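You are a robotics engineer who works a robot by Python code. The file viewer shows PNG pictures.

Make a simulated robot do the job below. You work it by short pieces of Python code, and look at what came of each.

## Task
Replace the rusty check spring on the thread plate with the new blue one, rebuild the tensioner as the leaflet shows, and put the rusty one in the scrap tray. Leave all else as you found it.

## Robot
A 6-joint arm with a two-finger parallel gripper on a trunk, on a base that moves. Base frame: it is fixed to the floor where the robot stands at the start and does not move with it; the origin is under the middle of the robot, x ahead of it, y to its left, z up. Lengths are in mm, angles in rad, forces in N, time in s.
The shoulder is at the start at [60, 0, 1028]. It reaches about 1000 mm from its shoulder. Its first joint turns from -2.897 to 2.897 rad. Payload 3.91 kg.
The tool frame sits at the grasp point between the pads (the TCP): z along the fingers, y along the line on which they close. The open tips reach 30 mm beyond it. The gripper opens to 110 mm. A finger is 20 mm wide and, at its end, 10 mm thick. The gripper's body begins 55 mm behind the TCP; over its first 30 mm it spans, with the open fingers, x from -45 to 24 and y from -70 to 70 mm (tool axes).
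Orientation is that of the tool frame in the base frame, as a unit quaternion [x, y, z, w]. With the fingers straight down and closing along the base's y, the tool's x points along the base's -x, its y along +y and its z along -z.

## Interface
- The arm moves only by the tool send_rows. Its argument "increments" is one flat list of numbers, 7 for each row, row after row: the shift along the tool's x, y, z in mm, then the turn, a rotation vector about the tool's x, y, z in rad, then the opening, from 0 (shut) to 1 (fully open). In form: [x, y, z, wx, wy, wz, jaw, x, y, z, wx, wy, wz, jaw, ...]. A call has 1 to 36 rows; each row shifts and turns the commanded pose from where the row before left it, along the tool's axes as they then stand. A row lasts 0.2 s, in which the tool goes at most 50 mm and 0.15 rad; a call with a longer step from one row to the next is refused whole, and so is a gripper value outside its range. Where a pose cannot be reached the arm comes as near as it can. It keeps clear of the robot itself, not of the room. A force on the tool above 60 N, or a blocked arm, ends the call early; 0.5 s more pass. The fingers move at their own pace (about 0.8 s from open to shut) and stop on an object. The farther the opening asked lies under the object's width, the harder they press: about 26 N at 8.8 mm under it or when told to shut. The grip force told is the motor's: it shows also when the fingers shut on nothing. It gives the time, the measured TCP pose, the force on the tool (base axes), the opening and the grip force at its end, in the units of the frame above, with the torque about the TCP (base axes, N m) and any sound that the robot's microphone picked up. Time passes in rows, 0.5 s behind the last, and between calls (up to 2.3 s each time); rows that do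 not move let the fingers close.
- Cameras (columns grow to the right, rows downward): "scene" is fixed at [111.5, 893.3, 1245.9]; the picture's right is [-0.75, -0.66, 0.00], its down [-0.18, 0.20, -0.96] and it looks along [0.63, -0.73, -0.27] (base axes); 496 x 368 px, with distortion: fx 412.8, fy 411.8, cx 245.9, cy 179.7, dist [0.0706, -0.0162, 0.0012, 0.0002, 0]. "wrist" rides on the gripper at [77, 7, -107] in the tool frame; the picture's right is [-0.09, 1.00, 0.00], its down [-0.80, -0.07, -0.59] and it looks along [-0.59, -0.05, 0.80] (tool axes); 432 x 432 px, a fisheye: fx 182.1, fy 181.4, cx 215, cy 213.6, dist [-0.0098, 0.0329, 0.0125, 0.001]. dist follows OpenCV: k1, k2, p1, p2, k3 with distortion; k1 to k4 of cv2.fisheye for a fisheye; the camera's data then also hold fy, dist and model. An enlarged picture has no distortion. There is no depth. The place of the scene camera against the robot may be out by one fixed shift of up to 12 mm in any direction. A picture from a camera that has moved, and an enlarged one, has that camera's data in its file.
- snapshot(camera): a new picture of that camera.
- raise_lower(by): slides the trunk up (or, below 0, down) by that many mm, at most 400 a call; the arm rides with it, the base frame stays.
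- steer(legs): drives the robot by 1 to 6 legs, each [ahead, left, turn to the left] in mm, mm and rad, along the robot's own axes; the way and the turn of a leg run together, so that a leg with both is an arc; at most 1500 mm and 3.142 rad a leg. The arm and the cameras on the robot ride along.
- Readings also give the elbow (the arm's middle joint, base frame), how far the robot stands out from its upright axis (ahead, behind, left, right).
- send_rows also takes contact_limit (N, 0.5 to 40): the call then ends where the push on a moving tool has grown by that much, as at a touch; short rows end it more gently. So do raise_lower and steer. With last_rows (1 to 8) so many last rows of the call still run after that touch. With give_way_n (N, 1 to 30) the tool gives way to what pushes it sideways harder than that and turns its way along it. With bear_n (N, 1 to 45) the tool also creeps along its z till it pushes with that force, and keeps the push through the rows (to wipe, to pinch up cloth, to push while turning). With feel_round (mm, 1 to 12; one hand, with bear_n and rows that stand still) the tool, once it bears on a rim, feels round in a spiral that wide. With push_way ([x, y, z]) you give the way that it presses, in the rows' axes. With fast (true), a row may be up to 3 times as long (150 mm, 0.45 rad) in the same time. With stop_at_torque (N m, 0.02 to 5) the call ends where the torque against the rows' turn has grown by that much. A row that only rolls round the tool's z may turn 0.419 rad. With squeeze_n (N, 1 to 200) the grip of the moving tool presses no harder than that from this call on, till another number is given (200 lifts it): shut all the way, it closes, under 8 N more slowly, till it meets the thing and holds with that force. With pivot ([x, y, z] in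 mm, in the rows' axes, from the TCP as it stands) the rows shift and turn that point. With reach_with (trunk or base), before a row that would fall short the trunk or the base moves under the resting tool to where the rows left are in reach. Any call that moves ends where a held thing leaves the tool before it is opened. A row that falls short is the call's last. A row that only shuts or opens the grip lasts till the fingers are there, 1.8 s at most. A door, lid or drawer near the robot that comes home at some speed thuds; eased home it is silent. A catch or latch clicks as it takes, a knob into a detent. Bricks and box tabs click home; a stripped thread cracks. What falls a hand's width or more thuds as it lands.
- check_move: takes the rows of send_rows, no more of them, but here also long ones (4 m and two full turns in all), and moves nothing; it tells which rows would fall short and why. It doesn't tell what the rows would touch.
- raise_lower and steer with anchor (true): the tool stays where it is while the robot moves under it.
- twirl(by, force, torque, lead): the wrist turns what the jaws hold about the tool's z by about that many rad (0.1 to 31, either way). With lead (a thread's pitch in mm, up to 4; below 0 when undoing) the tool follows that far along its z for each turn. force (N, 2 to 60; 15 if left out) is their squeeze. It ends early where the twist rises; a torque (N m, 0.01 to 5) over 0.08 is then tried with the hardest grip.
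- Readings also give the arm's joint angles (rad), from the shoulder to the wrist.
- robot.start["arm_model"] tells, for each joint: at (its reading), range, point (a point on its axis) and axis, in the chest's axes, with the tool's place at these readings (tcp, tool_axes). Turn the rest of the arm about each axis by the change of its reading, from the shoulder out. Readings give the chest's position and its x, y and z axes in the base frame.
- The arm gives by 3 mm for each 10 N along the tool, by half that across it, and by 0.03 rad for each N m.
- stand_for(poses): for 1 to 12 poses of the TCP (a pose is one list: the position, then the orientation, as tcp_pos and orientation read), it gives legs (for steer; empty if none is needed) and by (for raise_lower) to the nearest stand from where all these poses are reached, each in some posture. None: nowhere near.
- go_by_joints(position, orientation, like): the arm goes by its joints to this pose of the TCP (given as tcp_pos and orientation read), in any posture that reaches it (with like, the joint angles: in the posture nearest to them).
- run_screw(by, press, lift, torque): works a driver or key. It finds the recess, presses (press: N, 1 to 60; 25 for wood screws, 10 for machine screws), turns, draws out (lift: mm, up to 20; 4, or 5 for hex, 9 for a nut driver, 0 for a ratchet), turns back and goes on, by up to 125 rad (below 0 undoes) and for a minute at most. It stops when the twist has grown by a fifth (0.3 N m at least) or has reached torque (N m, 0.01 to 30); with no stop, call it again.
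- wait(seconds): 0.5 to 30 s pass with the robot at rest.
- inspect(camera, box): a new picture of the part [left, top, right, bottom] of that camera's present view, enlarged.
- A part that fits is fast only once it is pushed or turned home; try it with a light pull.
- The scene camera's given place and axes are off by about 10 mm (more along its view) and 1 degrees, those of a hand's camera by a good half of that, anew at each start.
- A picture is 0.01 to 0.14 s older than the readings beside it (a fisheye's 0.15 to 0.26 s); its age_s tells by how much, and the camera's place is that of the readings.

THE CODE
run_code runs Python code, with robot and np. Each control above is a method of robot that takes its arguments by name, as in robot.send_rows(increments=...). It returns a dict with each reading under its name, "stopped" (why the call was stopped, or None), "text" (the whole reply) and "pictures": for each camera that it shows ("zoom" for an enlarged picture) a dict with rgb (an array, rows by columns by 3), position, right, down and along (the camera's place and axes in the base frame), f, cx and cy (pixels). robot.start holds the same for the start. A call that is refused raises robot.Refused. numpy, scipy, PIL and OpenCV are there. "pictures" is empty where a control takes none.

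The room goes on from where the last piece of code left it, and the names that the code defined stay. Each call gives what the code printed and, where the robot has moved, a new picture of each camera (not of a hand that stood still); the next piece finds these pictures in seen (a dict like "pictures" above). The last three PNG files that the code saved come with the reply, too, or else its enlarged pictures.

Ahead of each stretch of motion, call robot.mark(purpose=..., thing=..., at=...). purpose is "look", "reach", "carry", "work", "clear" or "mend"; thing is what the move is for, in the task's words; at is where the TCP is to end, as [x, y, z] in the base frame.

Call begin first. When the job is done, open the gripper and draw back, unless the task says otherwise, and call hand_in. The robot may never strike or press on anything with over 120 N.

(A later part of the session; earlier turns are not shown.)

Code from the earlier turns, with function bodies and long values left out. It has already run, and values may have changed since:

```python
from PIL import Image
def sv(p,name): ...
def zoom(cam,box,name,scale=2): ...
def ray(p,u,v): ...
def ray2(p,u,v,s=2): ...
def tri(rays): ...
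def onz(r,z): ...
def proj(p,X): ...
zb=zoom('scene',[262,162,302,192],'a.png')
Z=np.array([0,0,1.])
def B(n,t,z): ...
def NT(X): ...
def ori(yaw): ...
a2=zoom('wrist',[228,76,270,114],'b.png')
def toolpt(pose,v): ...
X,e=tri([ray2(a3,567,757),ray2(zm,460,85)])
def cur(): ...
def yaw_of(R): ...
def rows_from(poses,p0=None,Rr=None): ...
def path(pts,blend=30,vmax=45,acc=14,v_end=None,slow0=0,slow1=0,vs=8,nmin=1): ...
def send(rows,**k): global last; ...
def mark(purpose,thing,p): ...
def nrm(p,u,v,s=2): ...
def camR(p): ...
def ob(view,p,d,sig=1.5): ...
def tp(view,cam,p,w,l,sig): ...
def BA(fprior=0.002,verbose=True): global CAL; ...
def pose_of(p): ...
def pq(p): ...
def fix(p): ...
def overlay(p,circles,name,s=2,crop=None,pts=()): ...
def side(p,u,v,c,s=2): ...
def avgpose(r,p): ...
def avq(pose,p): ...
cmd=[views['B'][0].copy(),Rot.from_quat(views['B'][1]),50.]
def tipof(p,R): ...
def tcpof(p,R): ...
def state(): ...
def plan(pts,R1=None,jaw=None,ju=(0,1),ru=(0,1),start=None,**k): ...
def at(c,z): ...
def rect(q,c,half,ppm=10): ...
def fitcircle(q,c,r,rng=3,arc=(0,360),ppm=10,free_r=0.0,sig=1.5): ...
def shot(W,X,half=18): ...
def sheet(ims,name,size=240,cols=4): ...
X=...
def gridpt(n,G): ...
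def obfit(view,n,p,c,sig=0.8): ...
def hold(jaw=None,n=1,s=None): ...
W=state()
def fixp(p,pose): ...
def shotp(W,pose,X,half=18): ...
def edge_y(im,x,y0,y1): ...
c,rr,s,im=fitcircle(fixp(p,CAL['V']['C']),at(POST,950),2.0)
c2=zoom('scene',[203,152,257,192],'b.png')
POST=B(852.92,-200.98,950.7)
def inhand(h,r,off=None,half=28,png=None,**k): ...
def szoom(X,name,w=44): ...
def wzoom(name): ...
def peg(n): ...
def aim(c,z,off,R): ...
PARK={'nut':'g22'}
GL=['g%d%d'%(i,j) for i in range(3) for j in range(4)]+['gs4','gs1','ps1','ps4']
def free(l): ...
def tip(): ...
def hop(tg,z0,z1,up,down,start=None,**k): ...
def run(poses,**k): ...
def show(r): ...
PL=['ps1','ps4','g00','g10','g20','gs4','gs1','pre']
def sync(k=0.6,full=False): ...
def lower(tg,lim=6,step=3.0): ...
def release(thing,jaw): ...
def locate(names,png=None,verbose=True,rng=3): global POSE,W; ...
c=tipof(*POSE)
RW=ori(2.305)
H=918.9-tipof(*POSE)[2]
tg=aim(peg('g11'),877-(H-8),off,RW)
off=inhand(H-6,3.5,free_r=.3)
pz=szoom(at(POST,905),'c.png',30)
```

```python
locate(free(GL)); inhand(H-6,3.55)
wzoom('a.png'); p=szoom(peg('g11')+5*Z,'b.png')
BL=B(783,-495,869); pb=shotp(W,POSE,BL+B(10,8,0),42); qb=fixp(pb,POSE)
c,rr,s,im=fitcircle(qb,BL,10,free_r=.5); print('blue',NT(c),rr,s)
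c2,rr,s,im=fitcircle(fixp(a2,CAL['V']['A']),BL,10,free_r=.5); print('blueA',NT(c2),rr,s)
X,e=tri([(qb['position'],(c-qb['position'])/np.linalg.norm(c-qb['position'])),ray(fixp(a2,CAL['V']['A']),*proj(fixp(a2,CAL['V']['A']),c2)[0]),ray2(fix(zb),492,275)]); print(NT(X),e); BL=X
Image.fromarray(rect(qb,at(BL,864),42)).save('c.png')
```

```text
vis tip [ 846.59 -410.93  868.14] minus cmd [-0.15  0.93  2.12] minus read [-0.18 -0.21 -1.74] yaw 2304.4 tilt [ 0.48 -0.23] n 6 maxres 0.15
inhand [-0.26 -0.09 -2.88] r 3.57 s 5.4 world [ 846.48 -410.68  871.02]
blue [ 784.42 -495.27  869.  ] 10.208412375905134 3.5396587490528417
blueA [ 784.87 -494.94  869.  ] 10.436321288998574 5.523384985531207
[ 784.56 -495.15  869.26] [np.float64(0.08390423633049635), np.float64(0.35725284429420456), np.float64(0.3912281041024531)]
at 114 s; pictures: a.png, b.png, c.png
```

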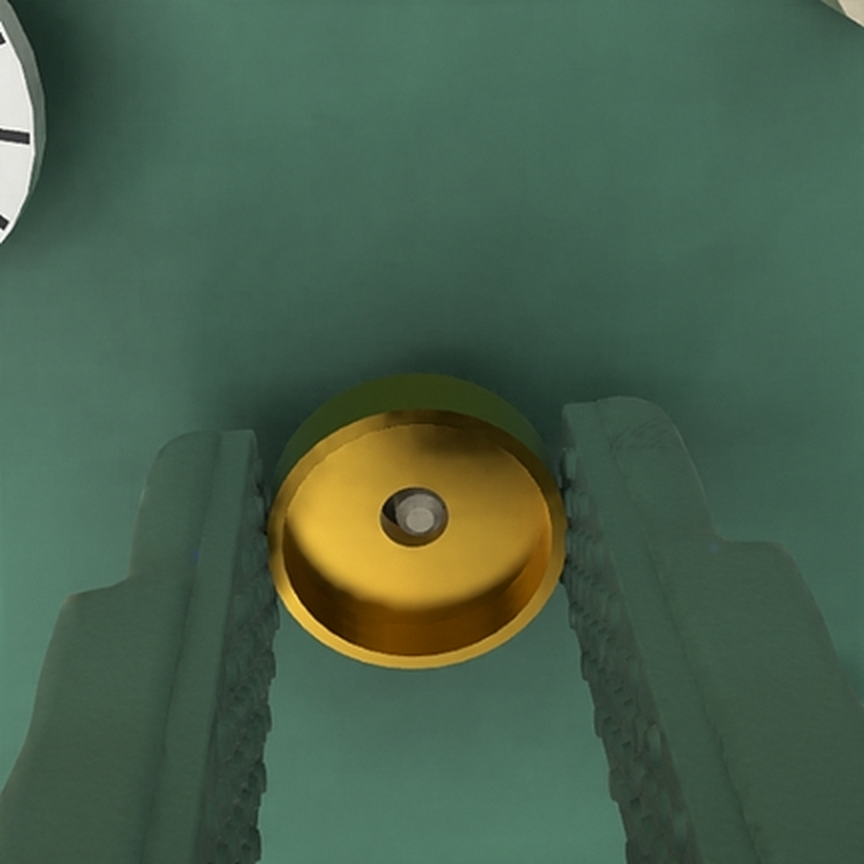

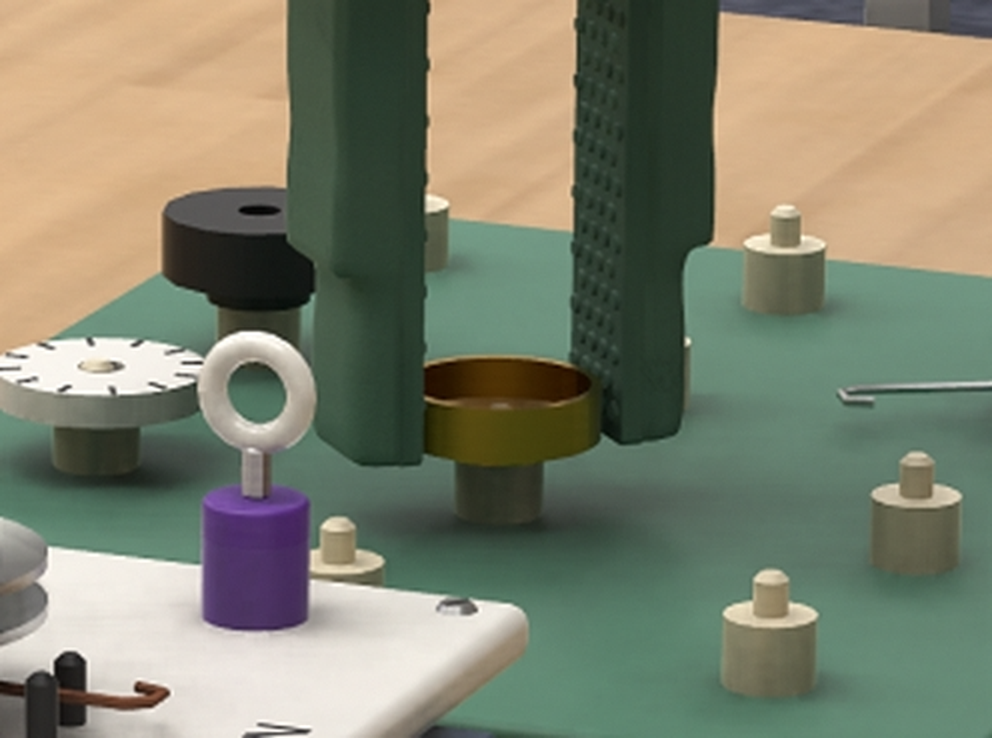

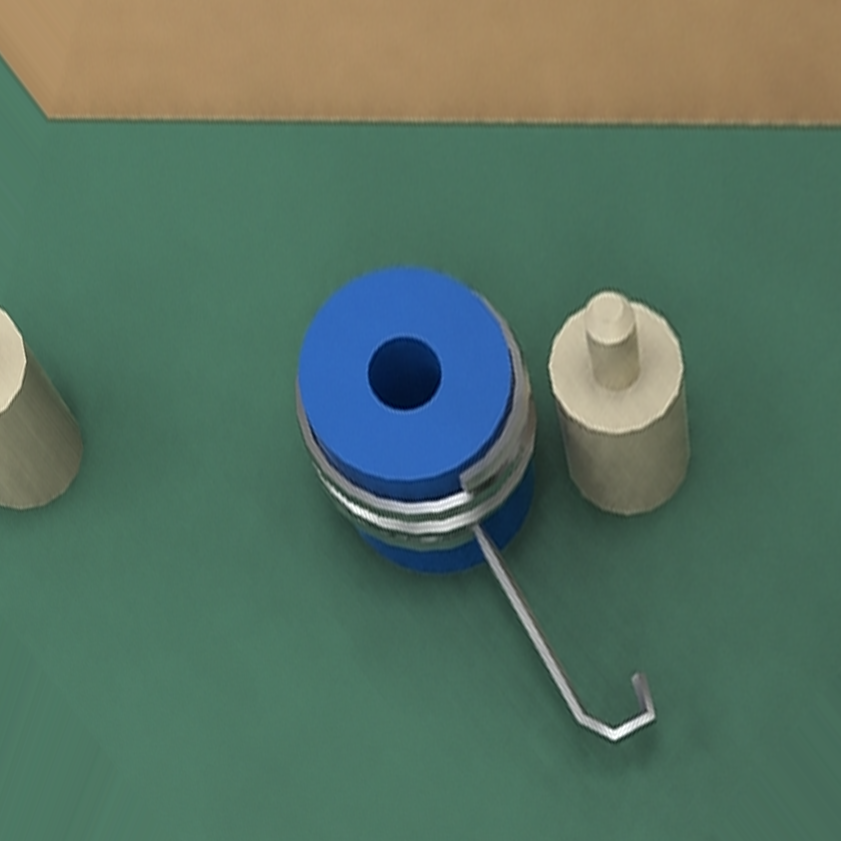

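```python
def lower(tg,lim=5,step=3.0,tol=2.5):
    z0=tip()[2]; n=max(2,int(np.ceil((z0-1.2-tg[2])/step)))
    r=run([(at(tg,z),cmd[1],cmd[2]) for z in np.r_[z0-1.2,np.linspace(z0-1.2,tg[2],n+1)[1:]]],contact_limit=lim)
    return r
sync(0.6)
release('brass spring cup',42)
mark('reach','tension discs with the upper felt',at(POST,928.5))
run(hop(at(POST,899.5),882,956,70,45,jaw=54,ju=(.3,.6)))
locate(free(PL))
wzoom('a.png'); p=szoom(at(POST,908),'b.png'); szoom(peg('g11')+5*Z,'c.png');
```

```text
t 114.8 tip [ 845.71 -410.6   868.2 ] yaw 2.304 F [-0.2  -0.56 -0.2 ] M [-0.    0.02  0.02] w 42.5 g 0.0 stop None
    ['mean force: [-0.22, 0.24, 1.03]']
t 117.7 tip [ 852.8  -201.09  900.3 ] yaw 2.304 F [1.08 0.04 0.5 ] M [ 0.03 -0.02  0.01] w 54.5 g 0.1 stop None
  vis tip [ 852.72 -200.37  902.45] minus cmd [-0.2   0.61  2.95] minus read [-0.25 -0.06  1.65] yaw 2302.6 tilt [-0.07  1.01] n 4 maxres 0.22
at 118 s; pictures: scene, wrist, a.png, b.png, c.png
```

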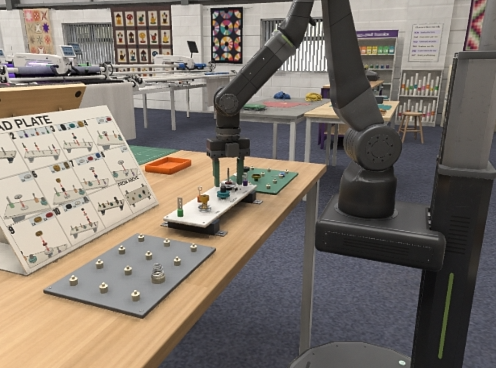

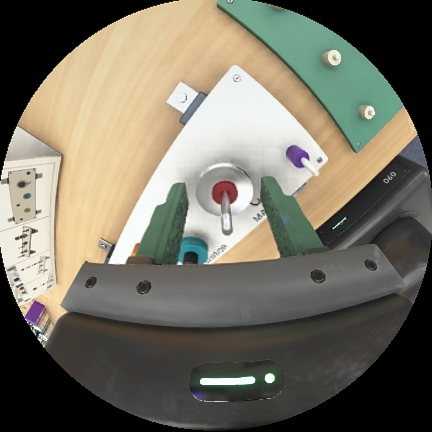

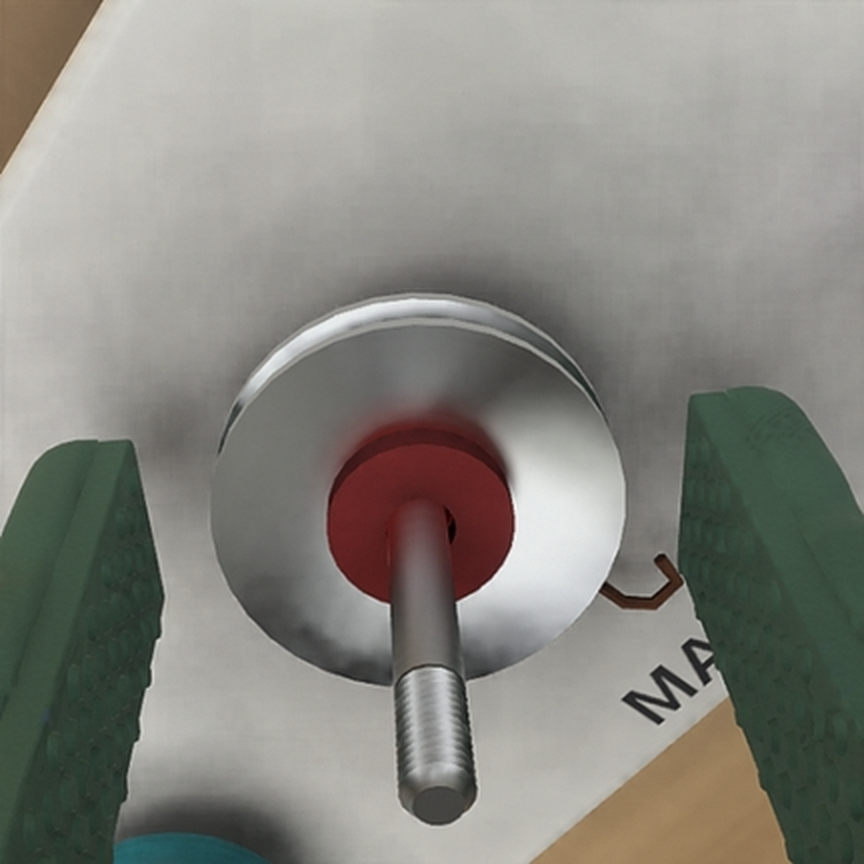

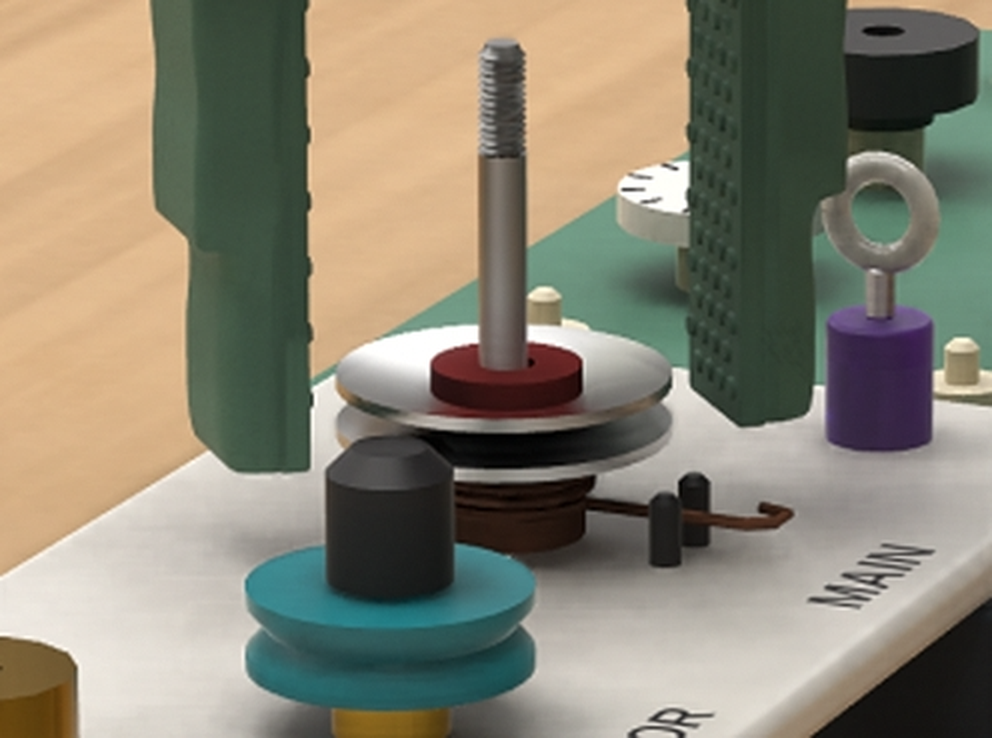

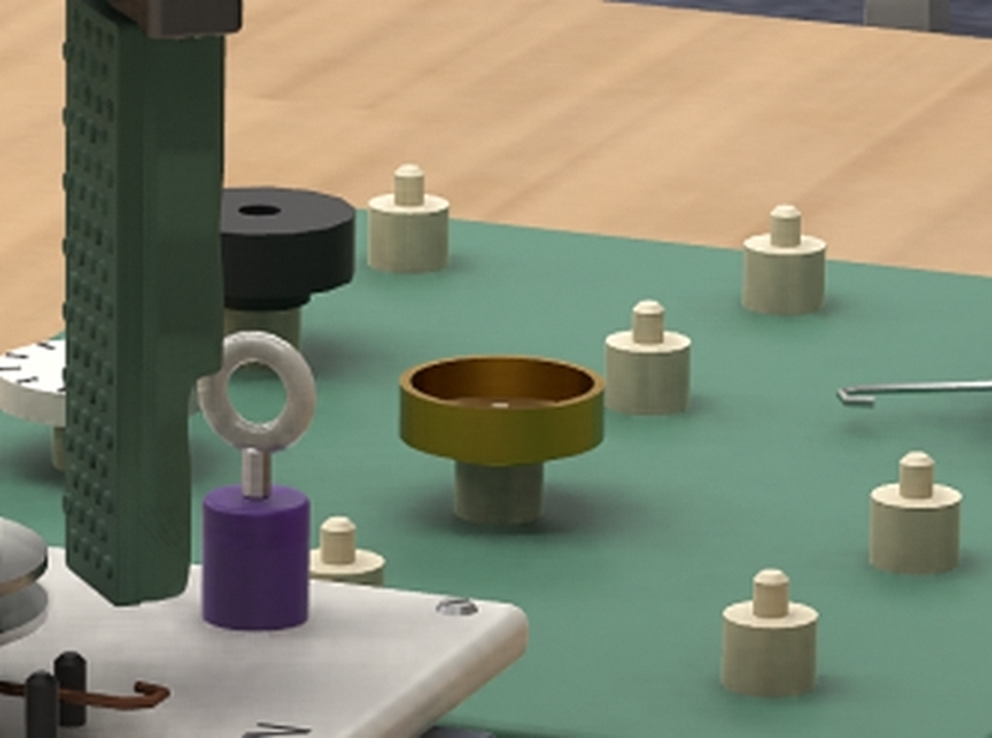

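```python
locate(free(PL),'a.png')
p=szoom(at(POST,908),'b.png')
def stip(p,u,v,sx,sy,w):
    X=POSE[0]+POSE[1].apply([sx*CAL['hw'],sy*(w/2+CAL['dw']),30]); return side(p,u,v,X)
print(stip(p,309,470,-1,-1,54.5),stip(p,742,426,-1,1,54.5),stip(p,690,387,1,1,54.5))
```

```text
vis tip [ 852.72 -200.37  902.45] minus cmd [-0.2   0.61  2.95] minus read [-0.25 -0.06  1.65] yaw 2302.6 tilt [-0.06  1.02] n 4 maxres 0.22
(0.1, 900.9) (0.3, 901.1) (0.3, 900.6)
at 118 s; pictures: a.png, b.png
```

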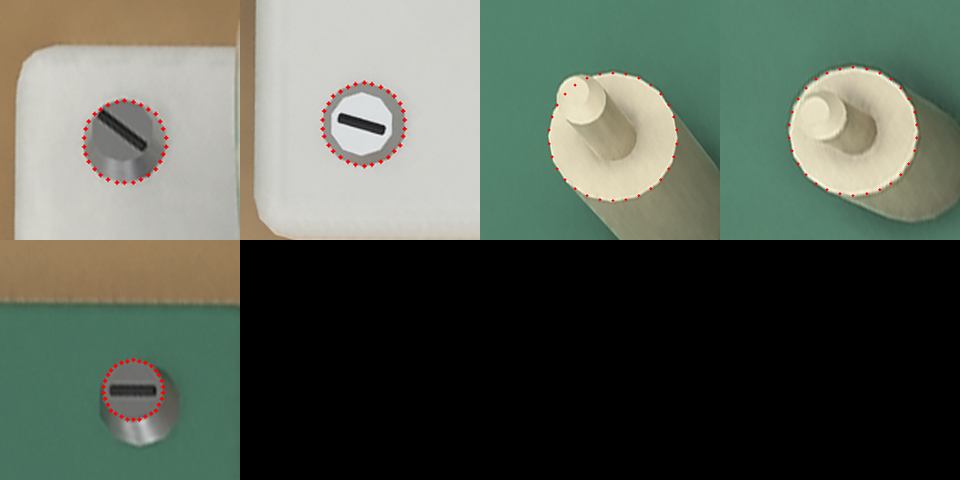

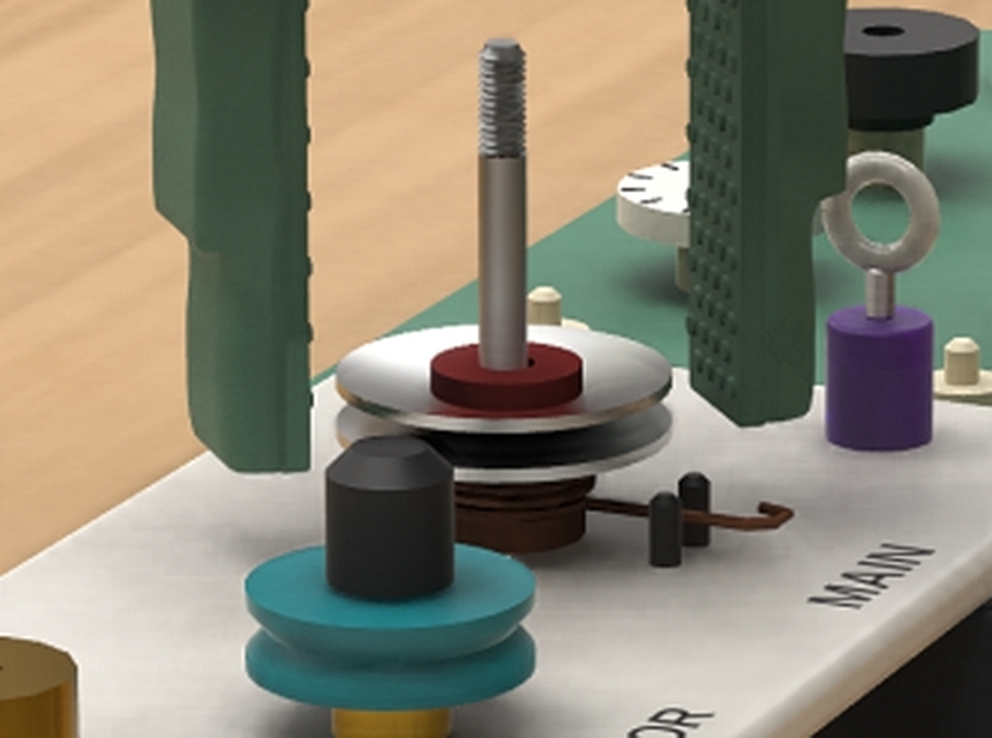

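```python
cmd[0]=cmd[0]+B(-0.1,0.3,0.7)
run([(at(POST,898.2),RW,48),(at(POST,898.2),RW,34)]+[(at(POST,898.2),RW,34)])
locate(free(PL)); H=907.5-tipof(*POSE)[2]; IMS=[]; off=inhand(H,21.1,half=42); inhand(H+1.7,9.5)
wzoom('a.png'); p=szoom(at(POST,908),'b.png'); sheet(IMS,'c.png',400)
```

```text
t 118.8 tip [ 853.06 -200.65  899.3 ] yaw 2.304 F [-0.32 -0.31  0.3 ] M [-0.   -0.01 -0.01] w 41.2 g 20.4 stop None
    ['mean force: [0.09, 0.13, -0.35]']
  vis tip [ 853.71 -200.84  897.87] minus cmd [ 0.79  0.14 -0.33] minus read [ 0.15  0.27 -1.44] yaw 2303.1 tilt [-0.36  0.62] n 4 maxres 0.23
inhand [-1.06 -0.09 -9.63] r 21.19 s 4.5 world [ 853.08 -200.    907.5 ]
inhand [ -0.76   0.51 -11.33] r 9.54 s 4.5 world [ 852.82 -200.62  909.2 ]
at 119 s; pictures: scene, wrist, a.png, b.png, c.png
```

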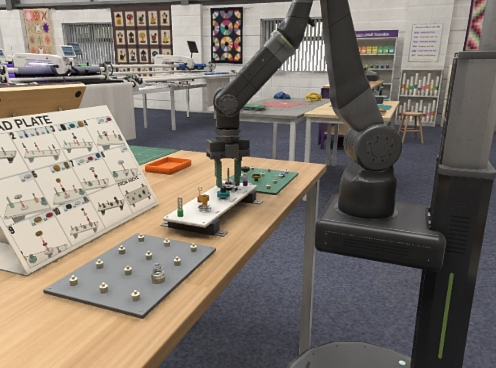

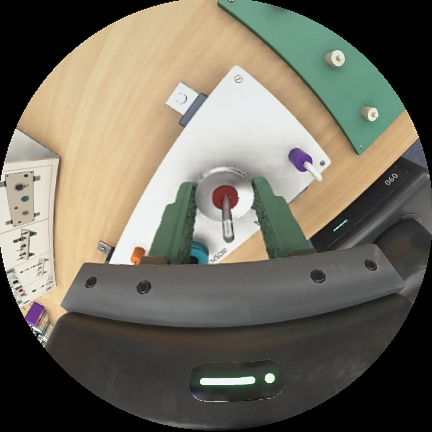

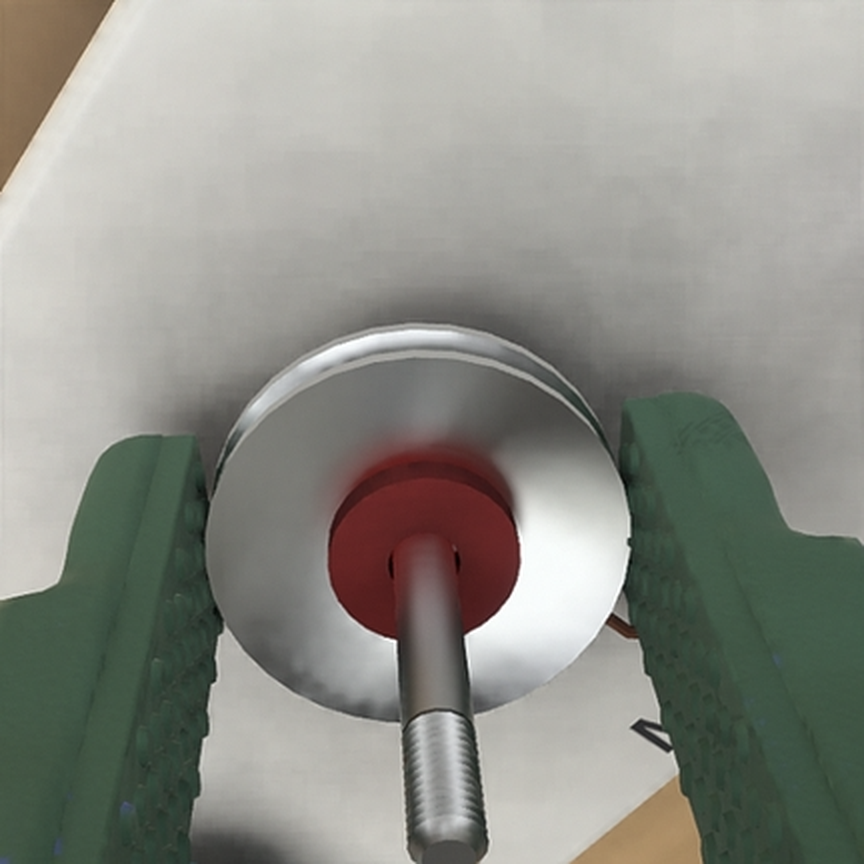

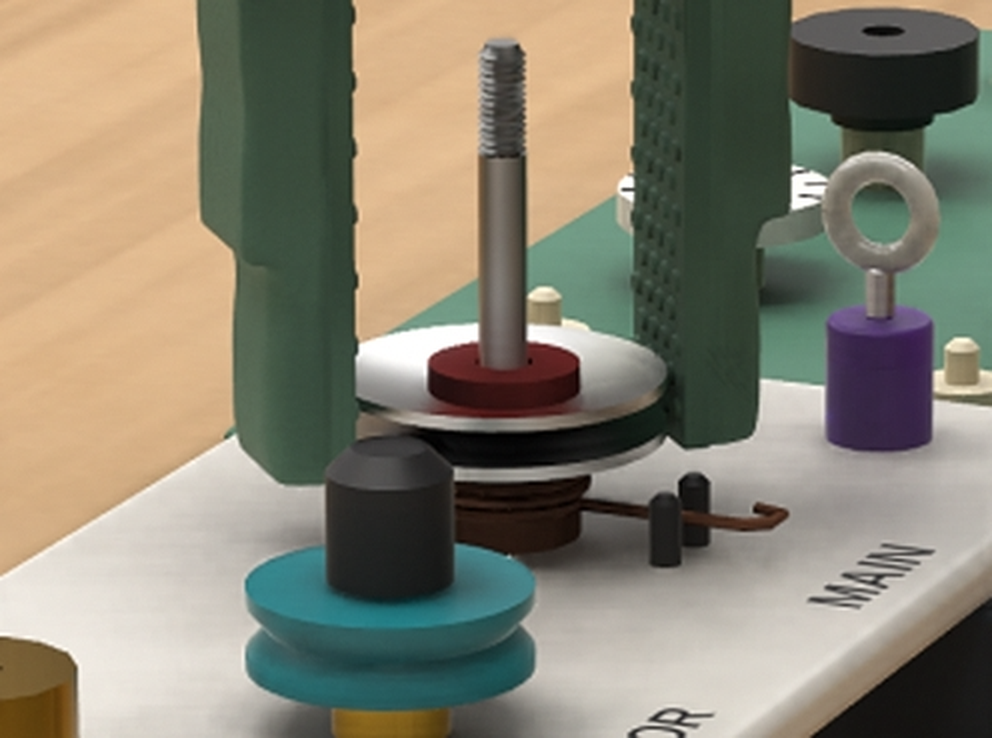

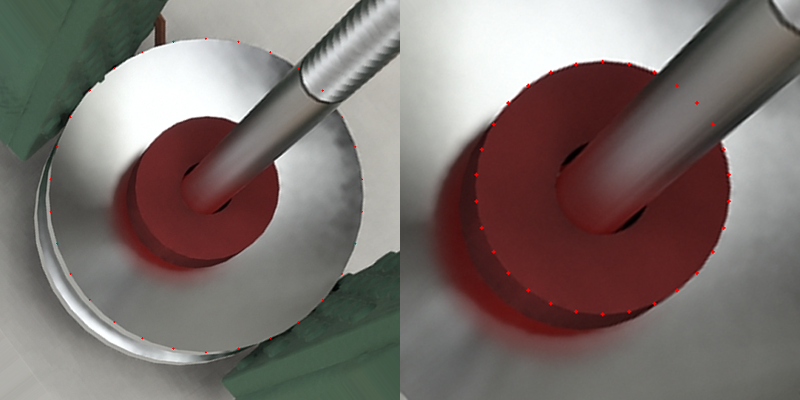

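```python
def soft(ps):
    """ease the end of a path so that the arm is at rest for the pictures"""
    p,R,j=ps[-1]; q=ps[-2][0]
    return ps[:-1]+[(p+.25*(q-p),R,j),(p,R,j),(p,R,j)]
H=8.9; off=np.array([-0.6,0,0])
tg=aim(peg('g00'),874.5,off,RW)
mark('carry','tension discs with the upper felt',at(tg,893))
run(soft(hop(tg,957,900,50,50,slow0=52,vs=8,slow1=4)))
PARK['discs']='g00'
locate(free(GL)); IMS=[]; off=inhand(H,21.1,half=42); of2=inhand(H+1.7,9.5); inhand(H+1.7,3.6,free_r=.3); print('peg',NT(peg('g00')))
wzoom('a.png'); p=szoom(peg('g00')+5*Z,'b.png'); pz=szoom(at(POST,900),'c.png',30)
```

```text
t 122.8 tip [ 783.56 -346.44  875.1 ] yaw 2.304 F [ 0.07  0.19 -0.3 ] M [0.02 0.   0.02] w 41.2 g 20.5 stop None
  vis tip [ 783.13 -347.34  874.05] minus cmd [-0.47 -0.16 -0.45] minus read [-0.8  -0.97 -1.09] yaw 2303.2 tilt [-0.38  1.15] n 6 maxres 0.23
inhand [-1.42 -0.12 -8.9 ] r 21.30 s 4.5 world [ 782.27 -346.22  882.95]
inhand [ -1.18   0.8  -10.6 ] r 9.60 s 5.3 world [ 781.75 -347.01  884.65]
inhand [ -1.17   0.82 -10.6 ] r 3.59 s 3.3 world [ 781.75 -347.03  884.65]
peg [ 783.2  -346.73  872.96]
at 123 s; pictures: scene, wrist, a.png, b.png, c.png
```

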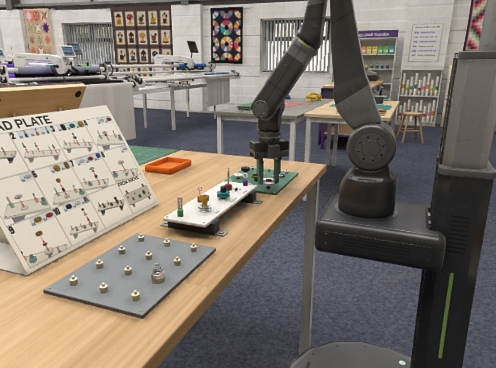

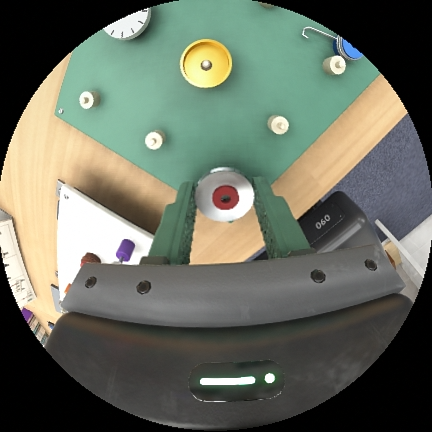

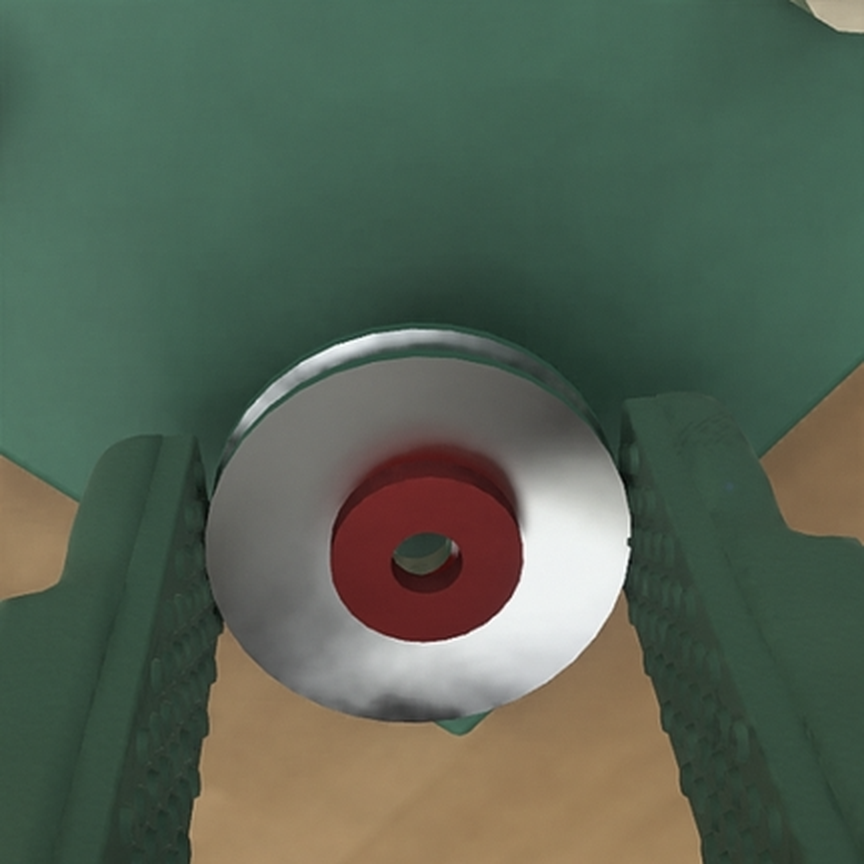

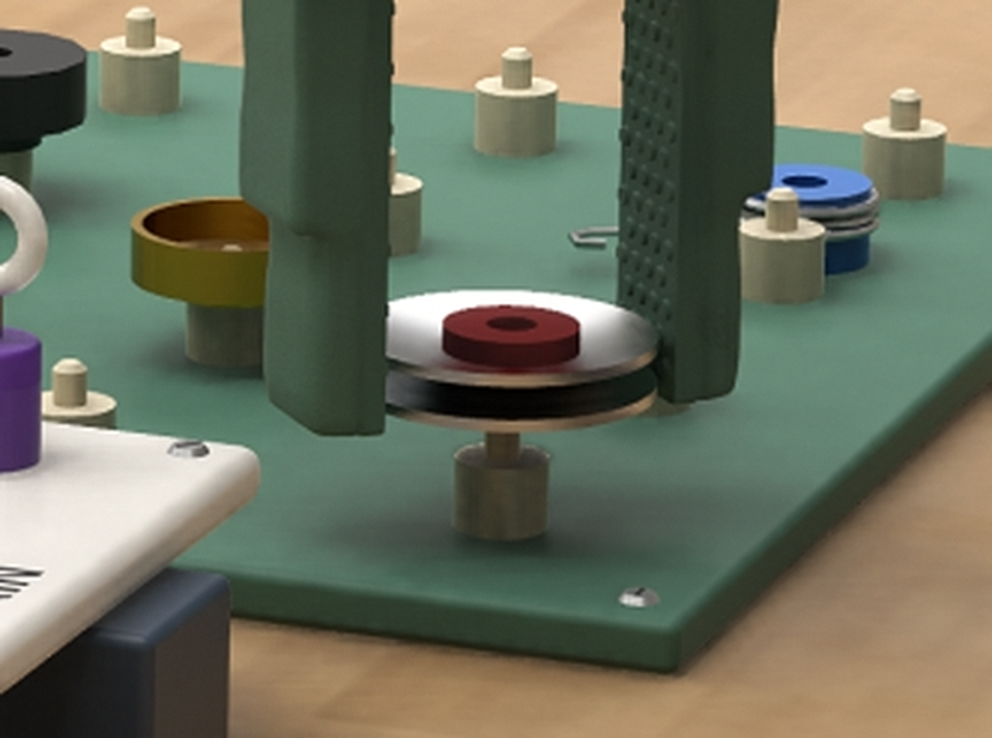

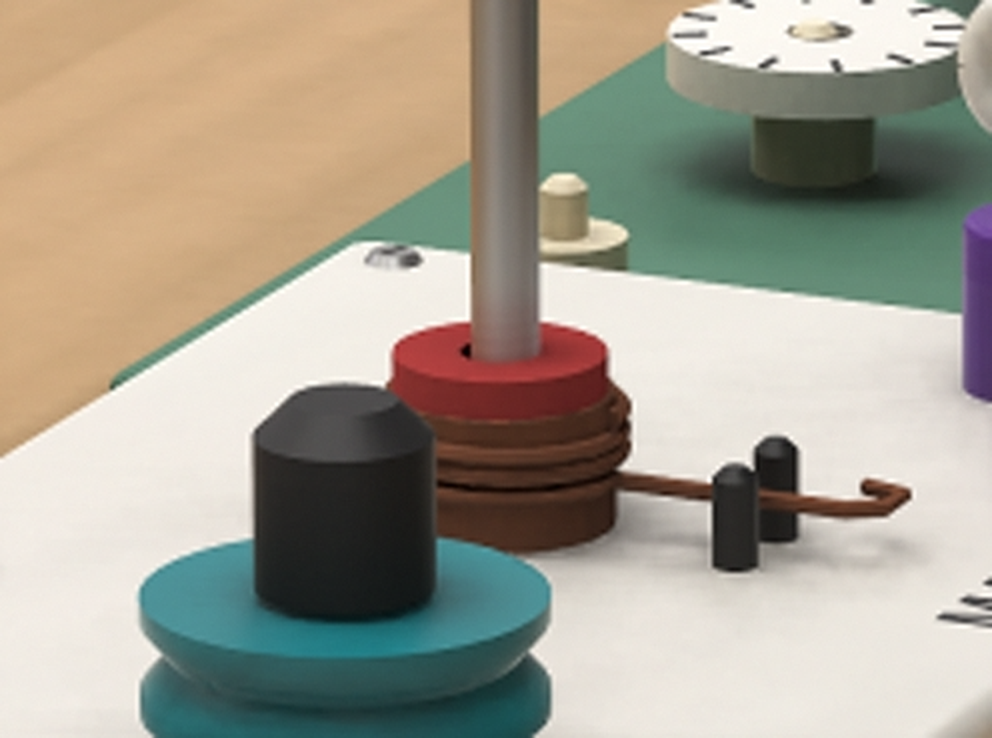

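```python
for n,(u,v) in dict(feltTL=(392,351),feltTR=(608,351),feltBR=(608,392),sprB=(616,524),arm=(620,481)).items(): print(n,side(pz,u,v,POST))
H=9.7; off=np.array([-0.9,0.1,0]); sync(0.7)
lower(aim(peg('g00'),862.3,off,RW))
locate(free(GL)); inhand(H,21.1,half=42); inhand(H+1.7,9.5)
wzoom('a.png'); p=szoom(peg('g00')+0*Z,'b.png')
```

```text
feltTL (9.9, 902.7)
feltTR (9.2, 902.6)
feltBR (9.2, 898.9)
sprB (9.9, 886.6)
arm (10.3, 890.6)
t 124.2 tip [ 785.2 -346.6  864. ] yaw 2.304 F [-0.36 -0.4  -0.3 ] M [0.02 0.03 0.01] w 41.2 g 19.7 stop None
  vis tip [ 784.52 -347.04  863.34] minus cmd [0.65 0.29 1.04] minus read [-1.19 -0.12 -0.3 ] yaw 2303.2 tilt [-1.27  0.92] n 7 maxres 0.26
inhand [-0.96 -0.09 -9.7 ] r 21.20 s 4.5 world [ 783.96 -346.28  873.04]
inhand [ -0.65   0.78 -11.4 ] r 9.53 s 5.3 world [ 783.52 -347.09  874.74]
at 124 s; pictures: scene, wrist, a.png, b.png
```

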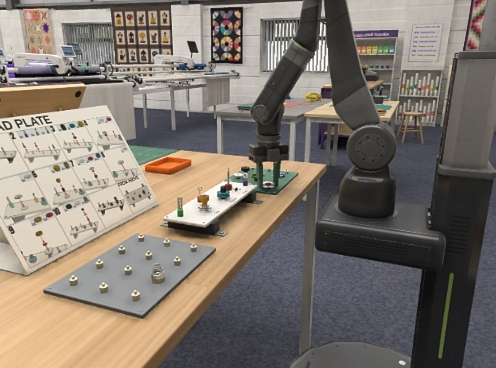

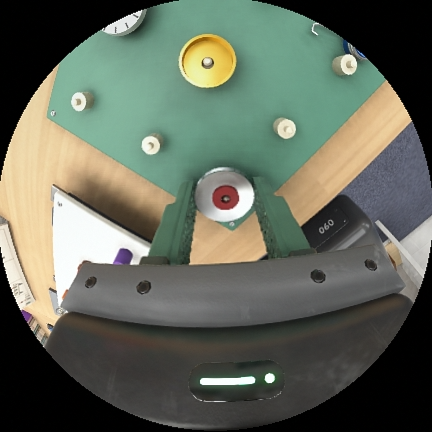

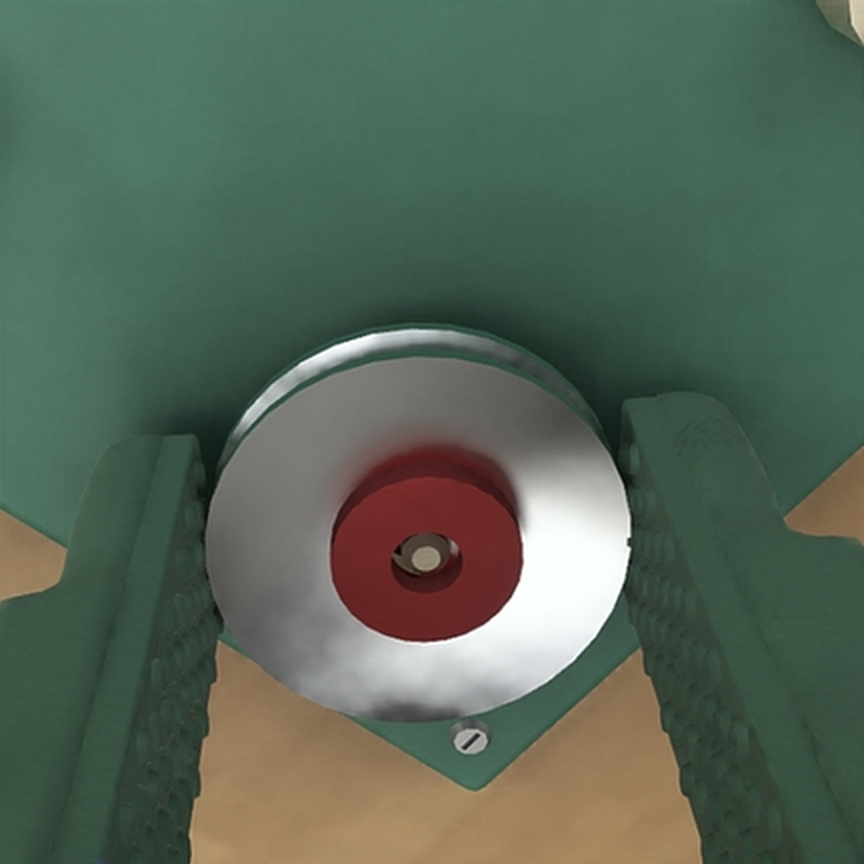

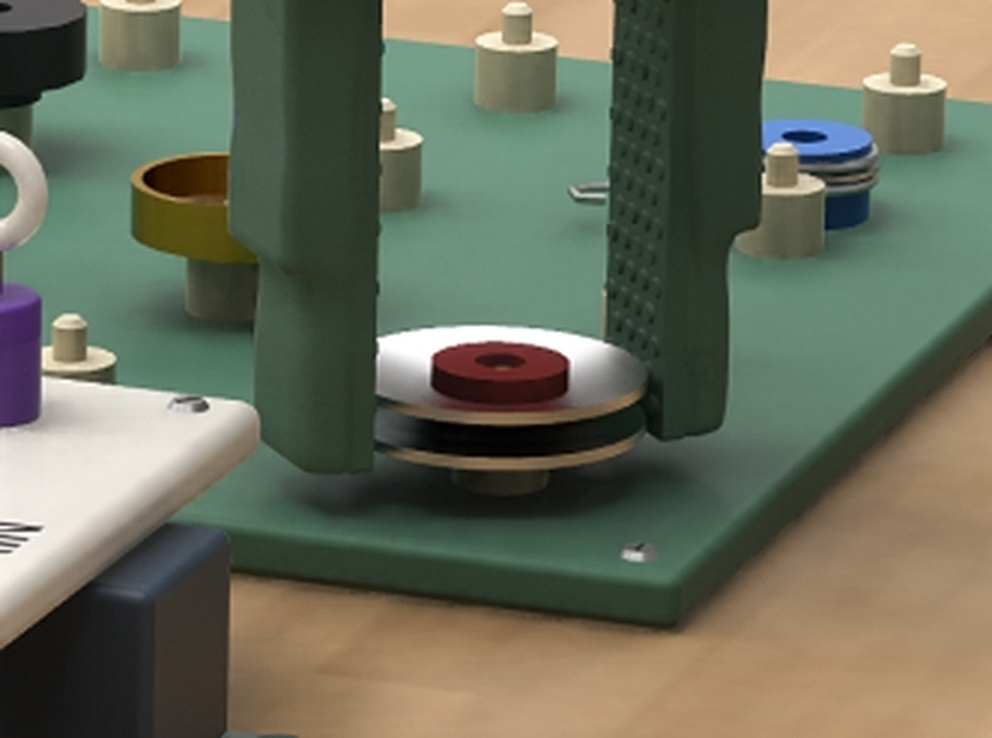

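```python
sync(0.7)
t0=aim(peg('g00'),862.2,off,RW)
mark('clear','tension discs with the upper felt',at(t0,892.2))
run([(t0,RW,34),(t0,RW,34),(t0,RW,52)])
mark('reach','lower felt washer',at(POST,929.5))
run(soft(hop(at(POST,900.5),895,956,40,45,jaw=32,ju=(.25,.6),slow1=4)))
locate(free(PL))
wzoom('a.png'); p=szoom(at(POST,905),'b.png'); szoom(peg('g00')+0*Z,'c.png');
```

```text
t 125.2 tip [ 784.82 -347.96  861.9 ] yaw 2.304 F [ 0.38  0.18 -0.6 ] M [ 0.02  0.02 -0.02] w 52.4 g 0.0 stop None
    ['mean force: [0.38, 0.01, 0.55]']
t 128.2 tip [ 853.03 -202.51  900.8 ] yaw 2.301 F [-0.5   0.07 -0.2 ] M [0.04 0.04 0.01] w 32.4 g 0.0 stop None
  vis tip [ 853.68 -200.92  900.4 ] minus cmd [ 0.76  0.06 -0.1 ] minus read [-0.35  1.35 -0.8 ] yaw 2301.0 tilt [-4.55 -1.57] n 5 maxres 0.12
at 128 s; pictures: scene, wrist, a.png, b.png, c.png
```

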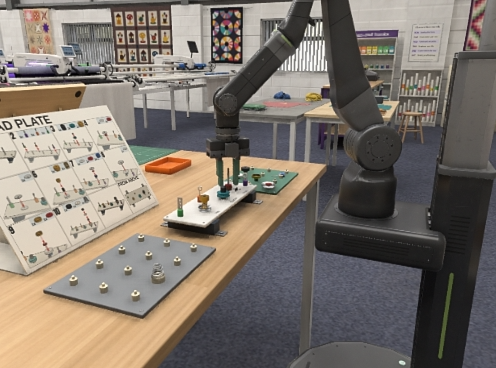

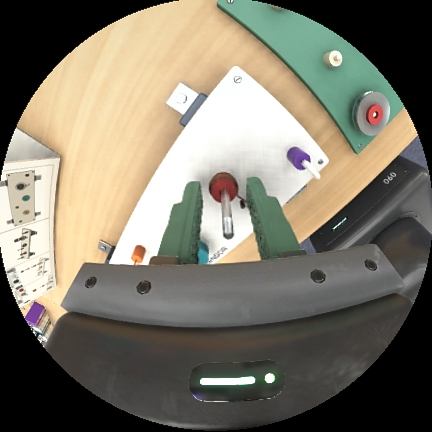

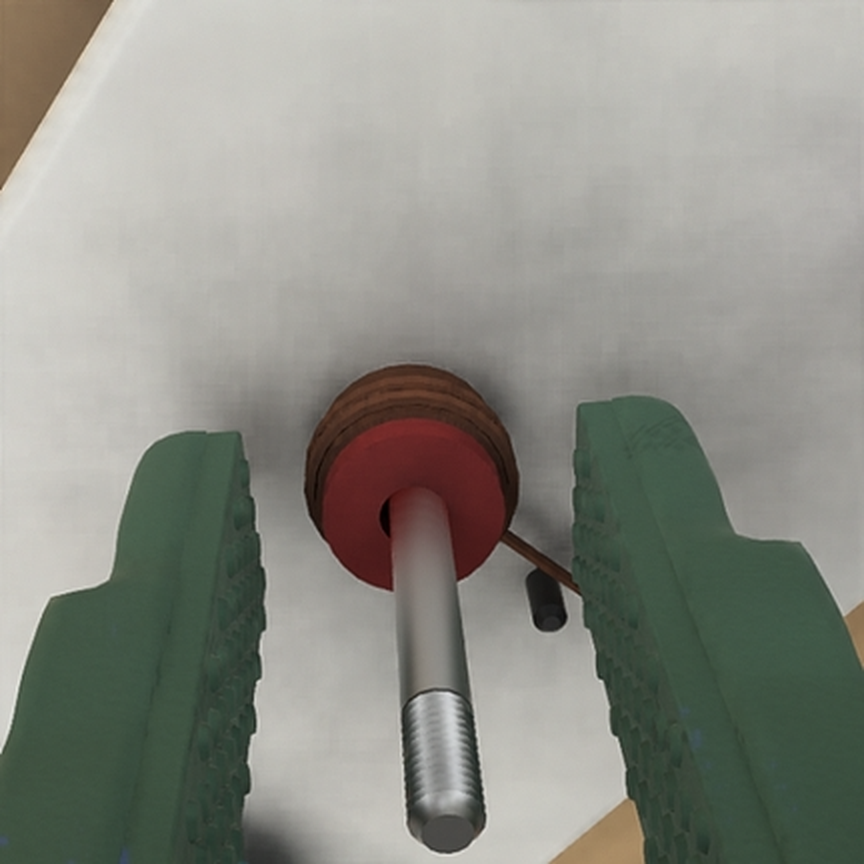

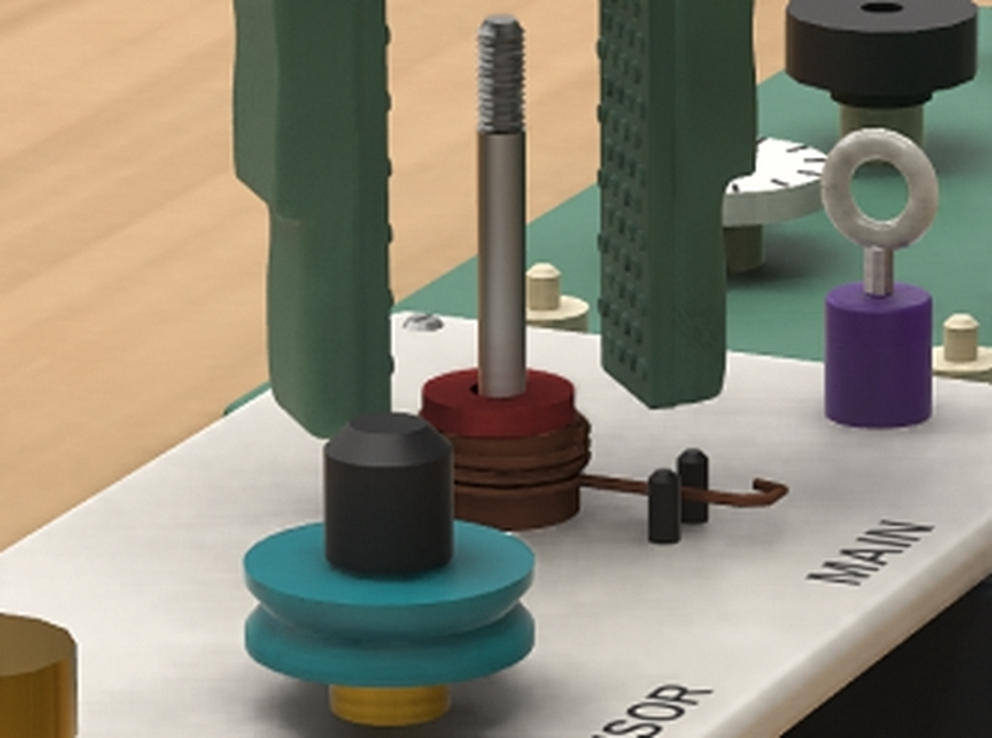

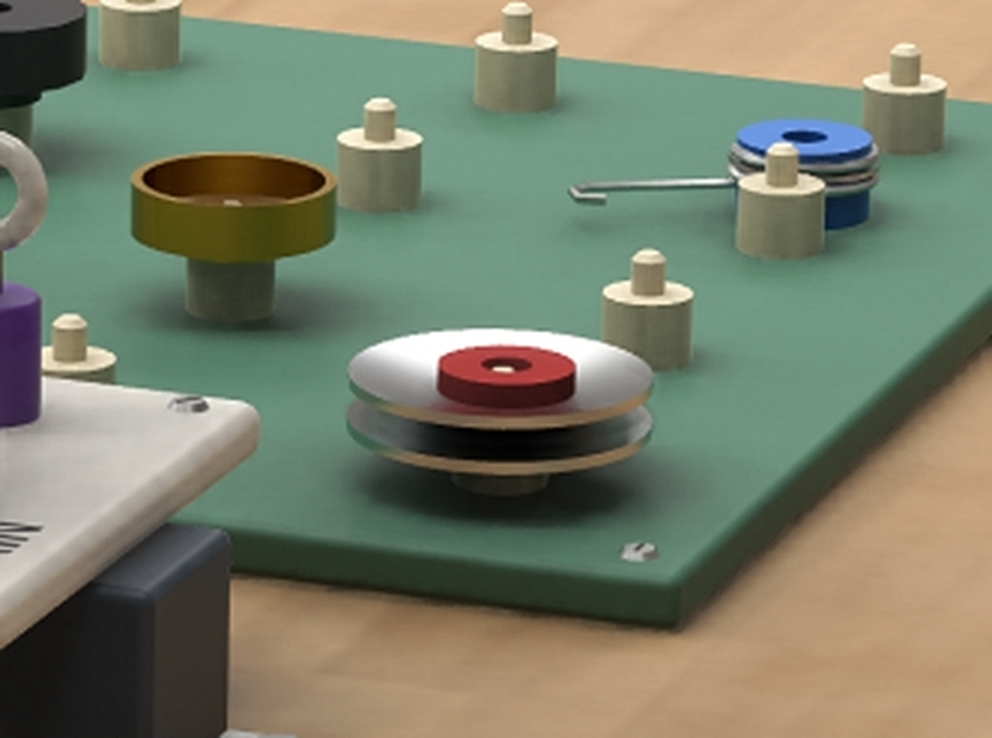

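```python
sync(0.6)
run([(at(POST,899.4),RW,27),(at(POST,899.4),RW,27),(at(POST,899.4),RW,13)])
locate(free(PL)); H=902.7-tipof(*POSE)[2]; off=inhand(H,9.5)
wzoom('a.png'); p=szoom(at(POST,902),'b.png',30)
```

```text
t 129.5 tip [ 851.6  -202.27  900.2 ] yaw 2.301 F [-0.48 -0.15  0.4 ] M [0.04 0.04 0.05] w 18.1 g 12.7 stop None
    ['mean force: [0.26, -0.18, 0.96]']
  vis tip [ 852.69 -200.68  899.11] minus cmd [-0.23  0.3  -0.29] minus read [ 0.44  1.23 -1.2 ] yaw 2301.0 tilt [ 1.44 -1.05] n 5 maxres 0.11
inhand [ 0.25 -0.14 -3.59] r 9.39 s 3.0 world [ 852.96 -200.77  902.7 ]
at 129 s; pictures: scene, wrist, a.png, b.png
```

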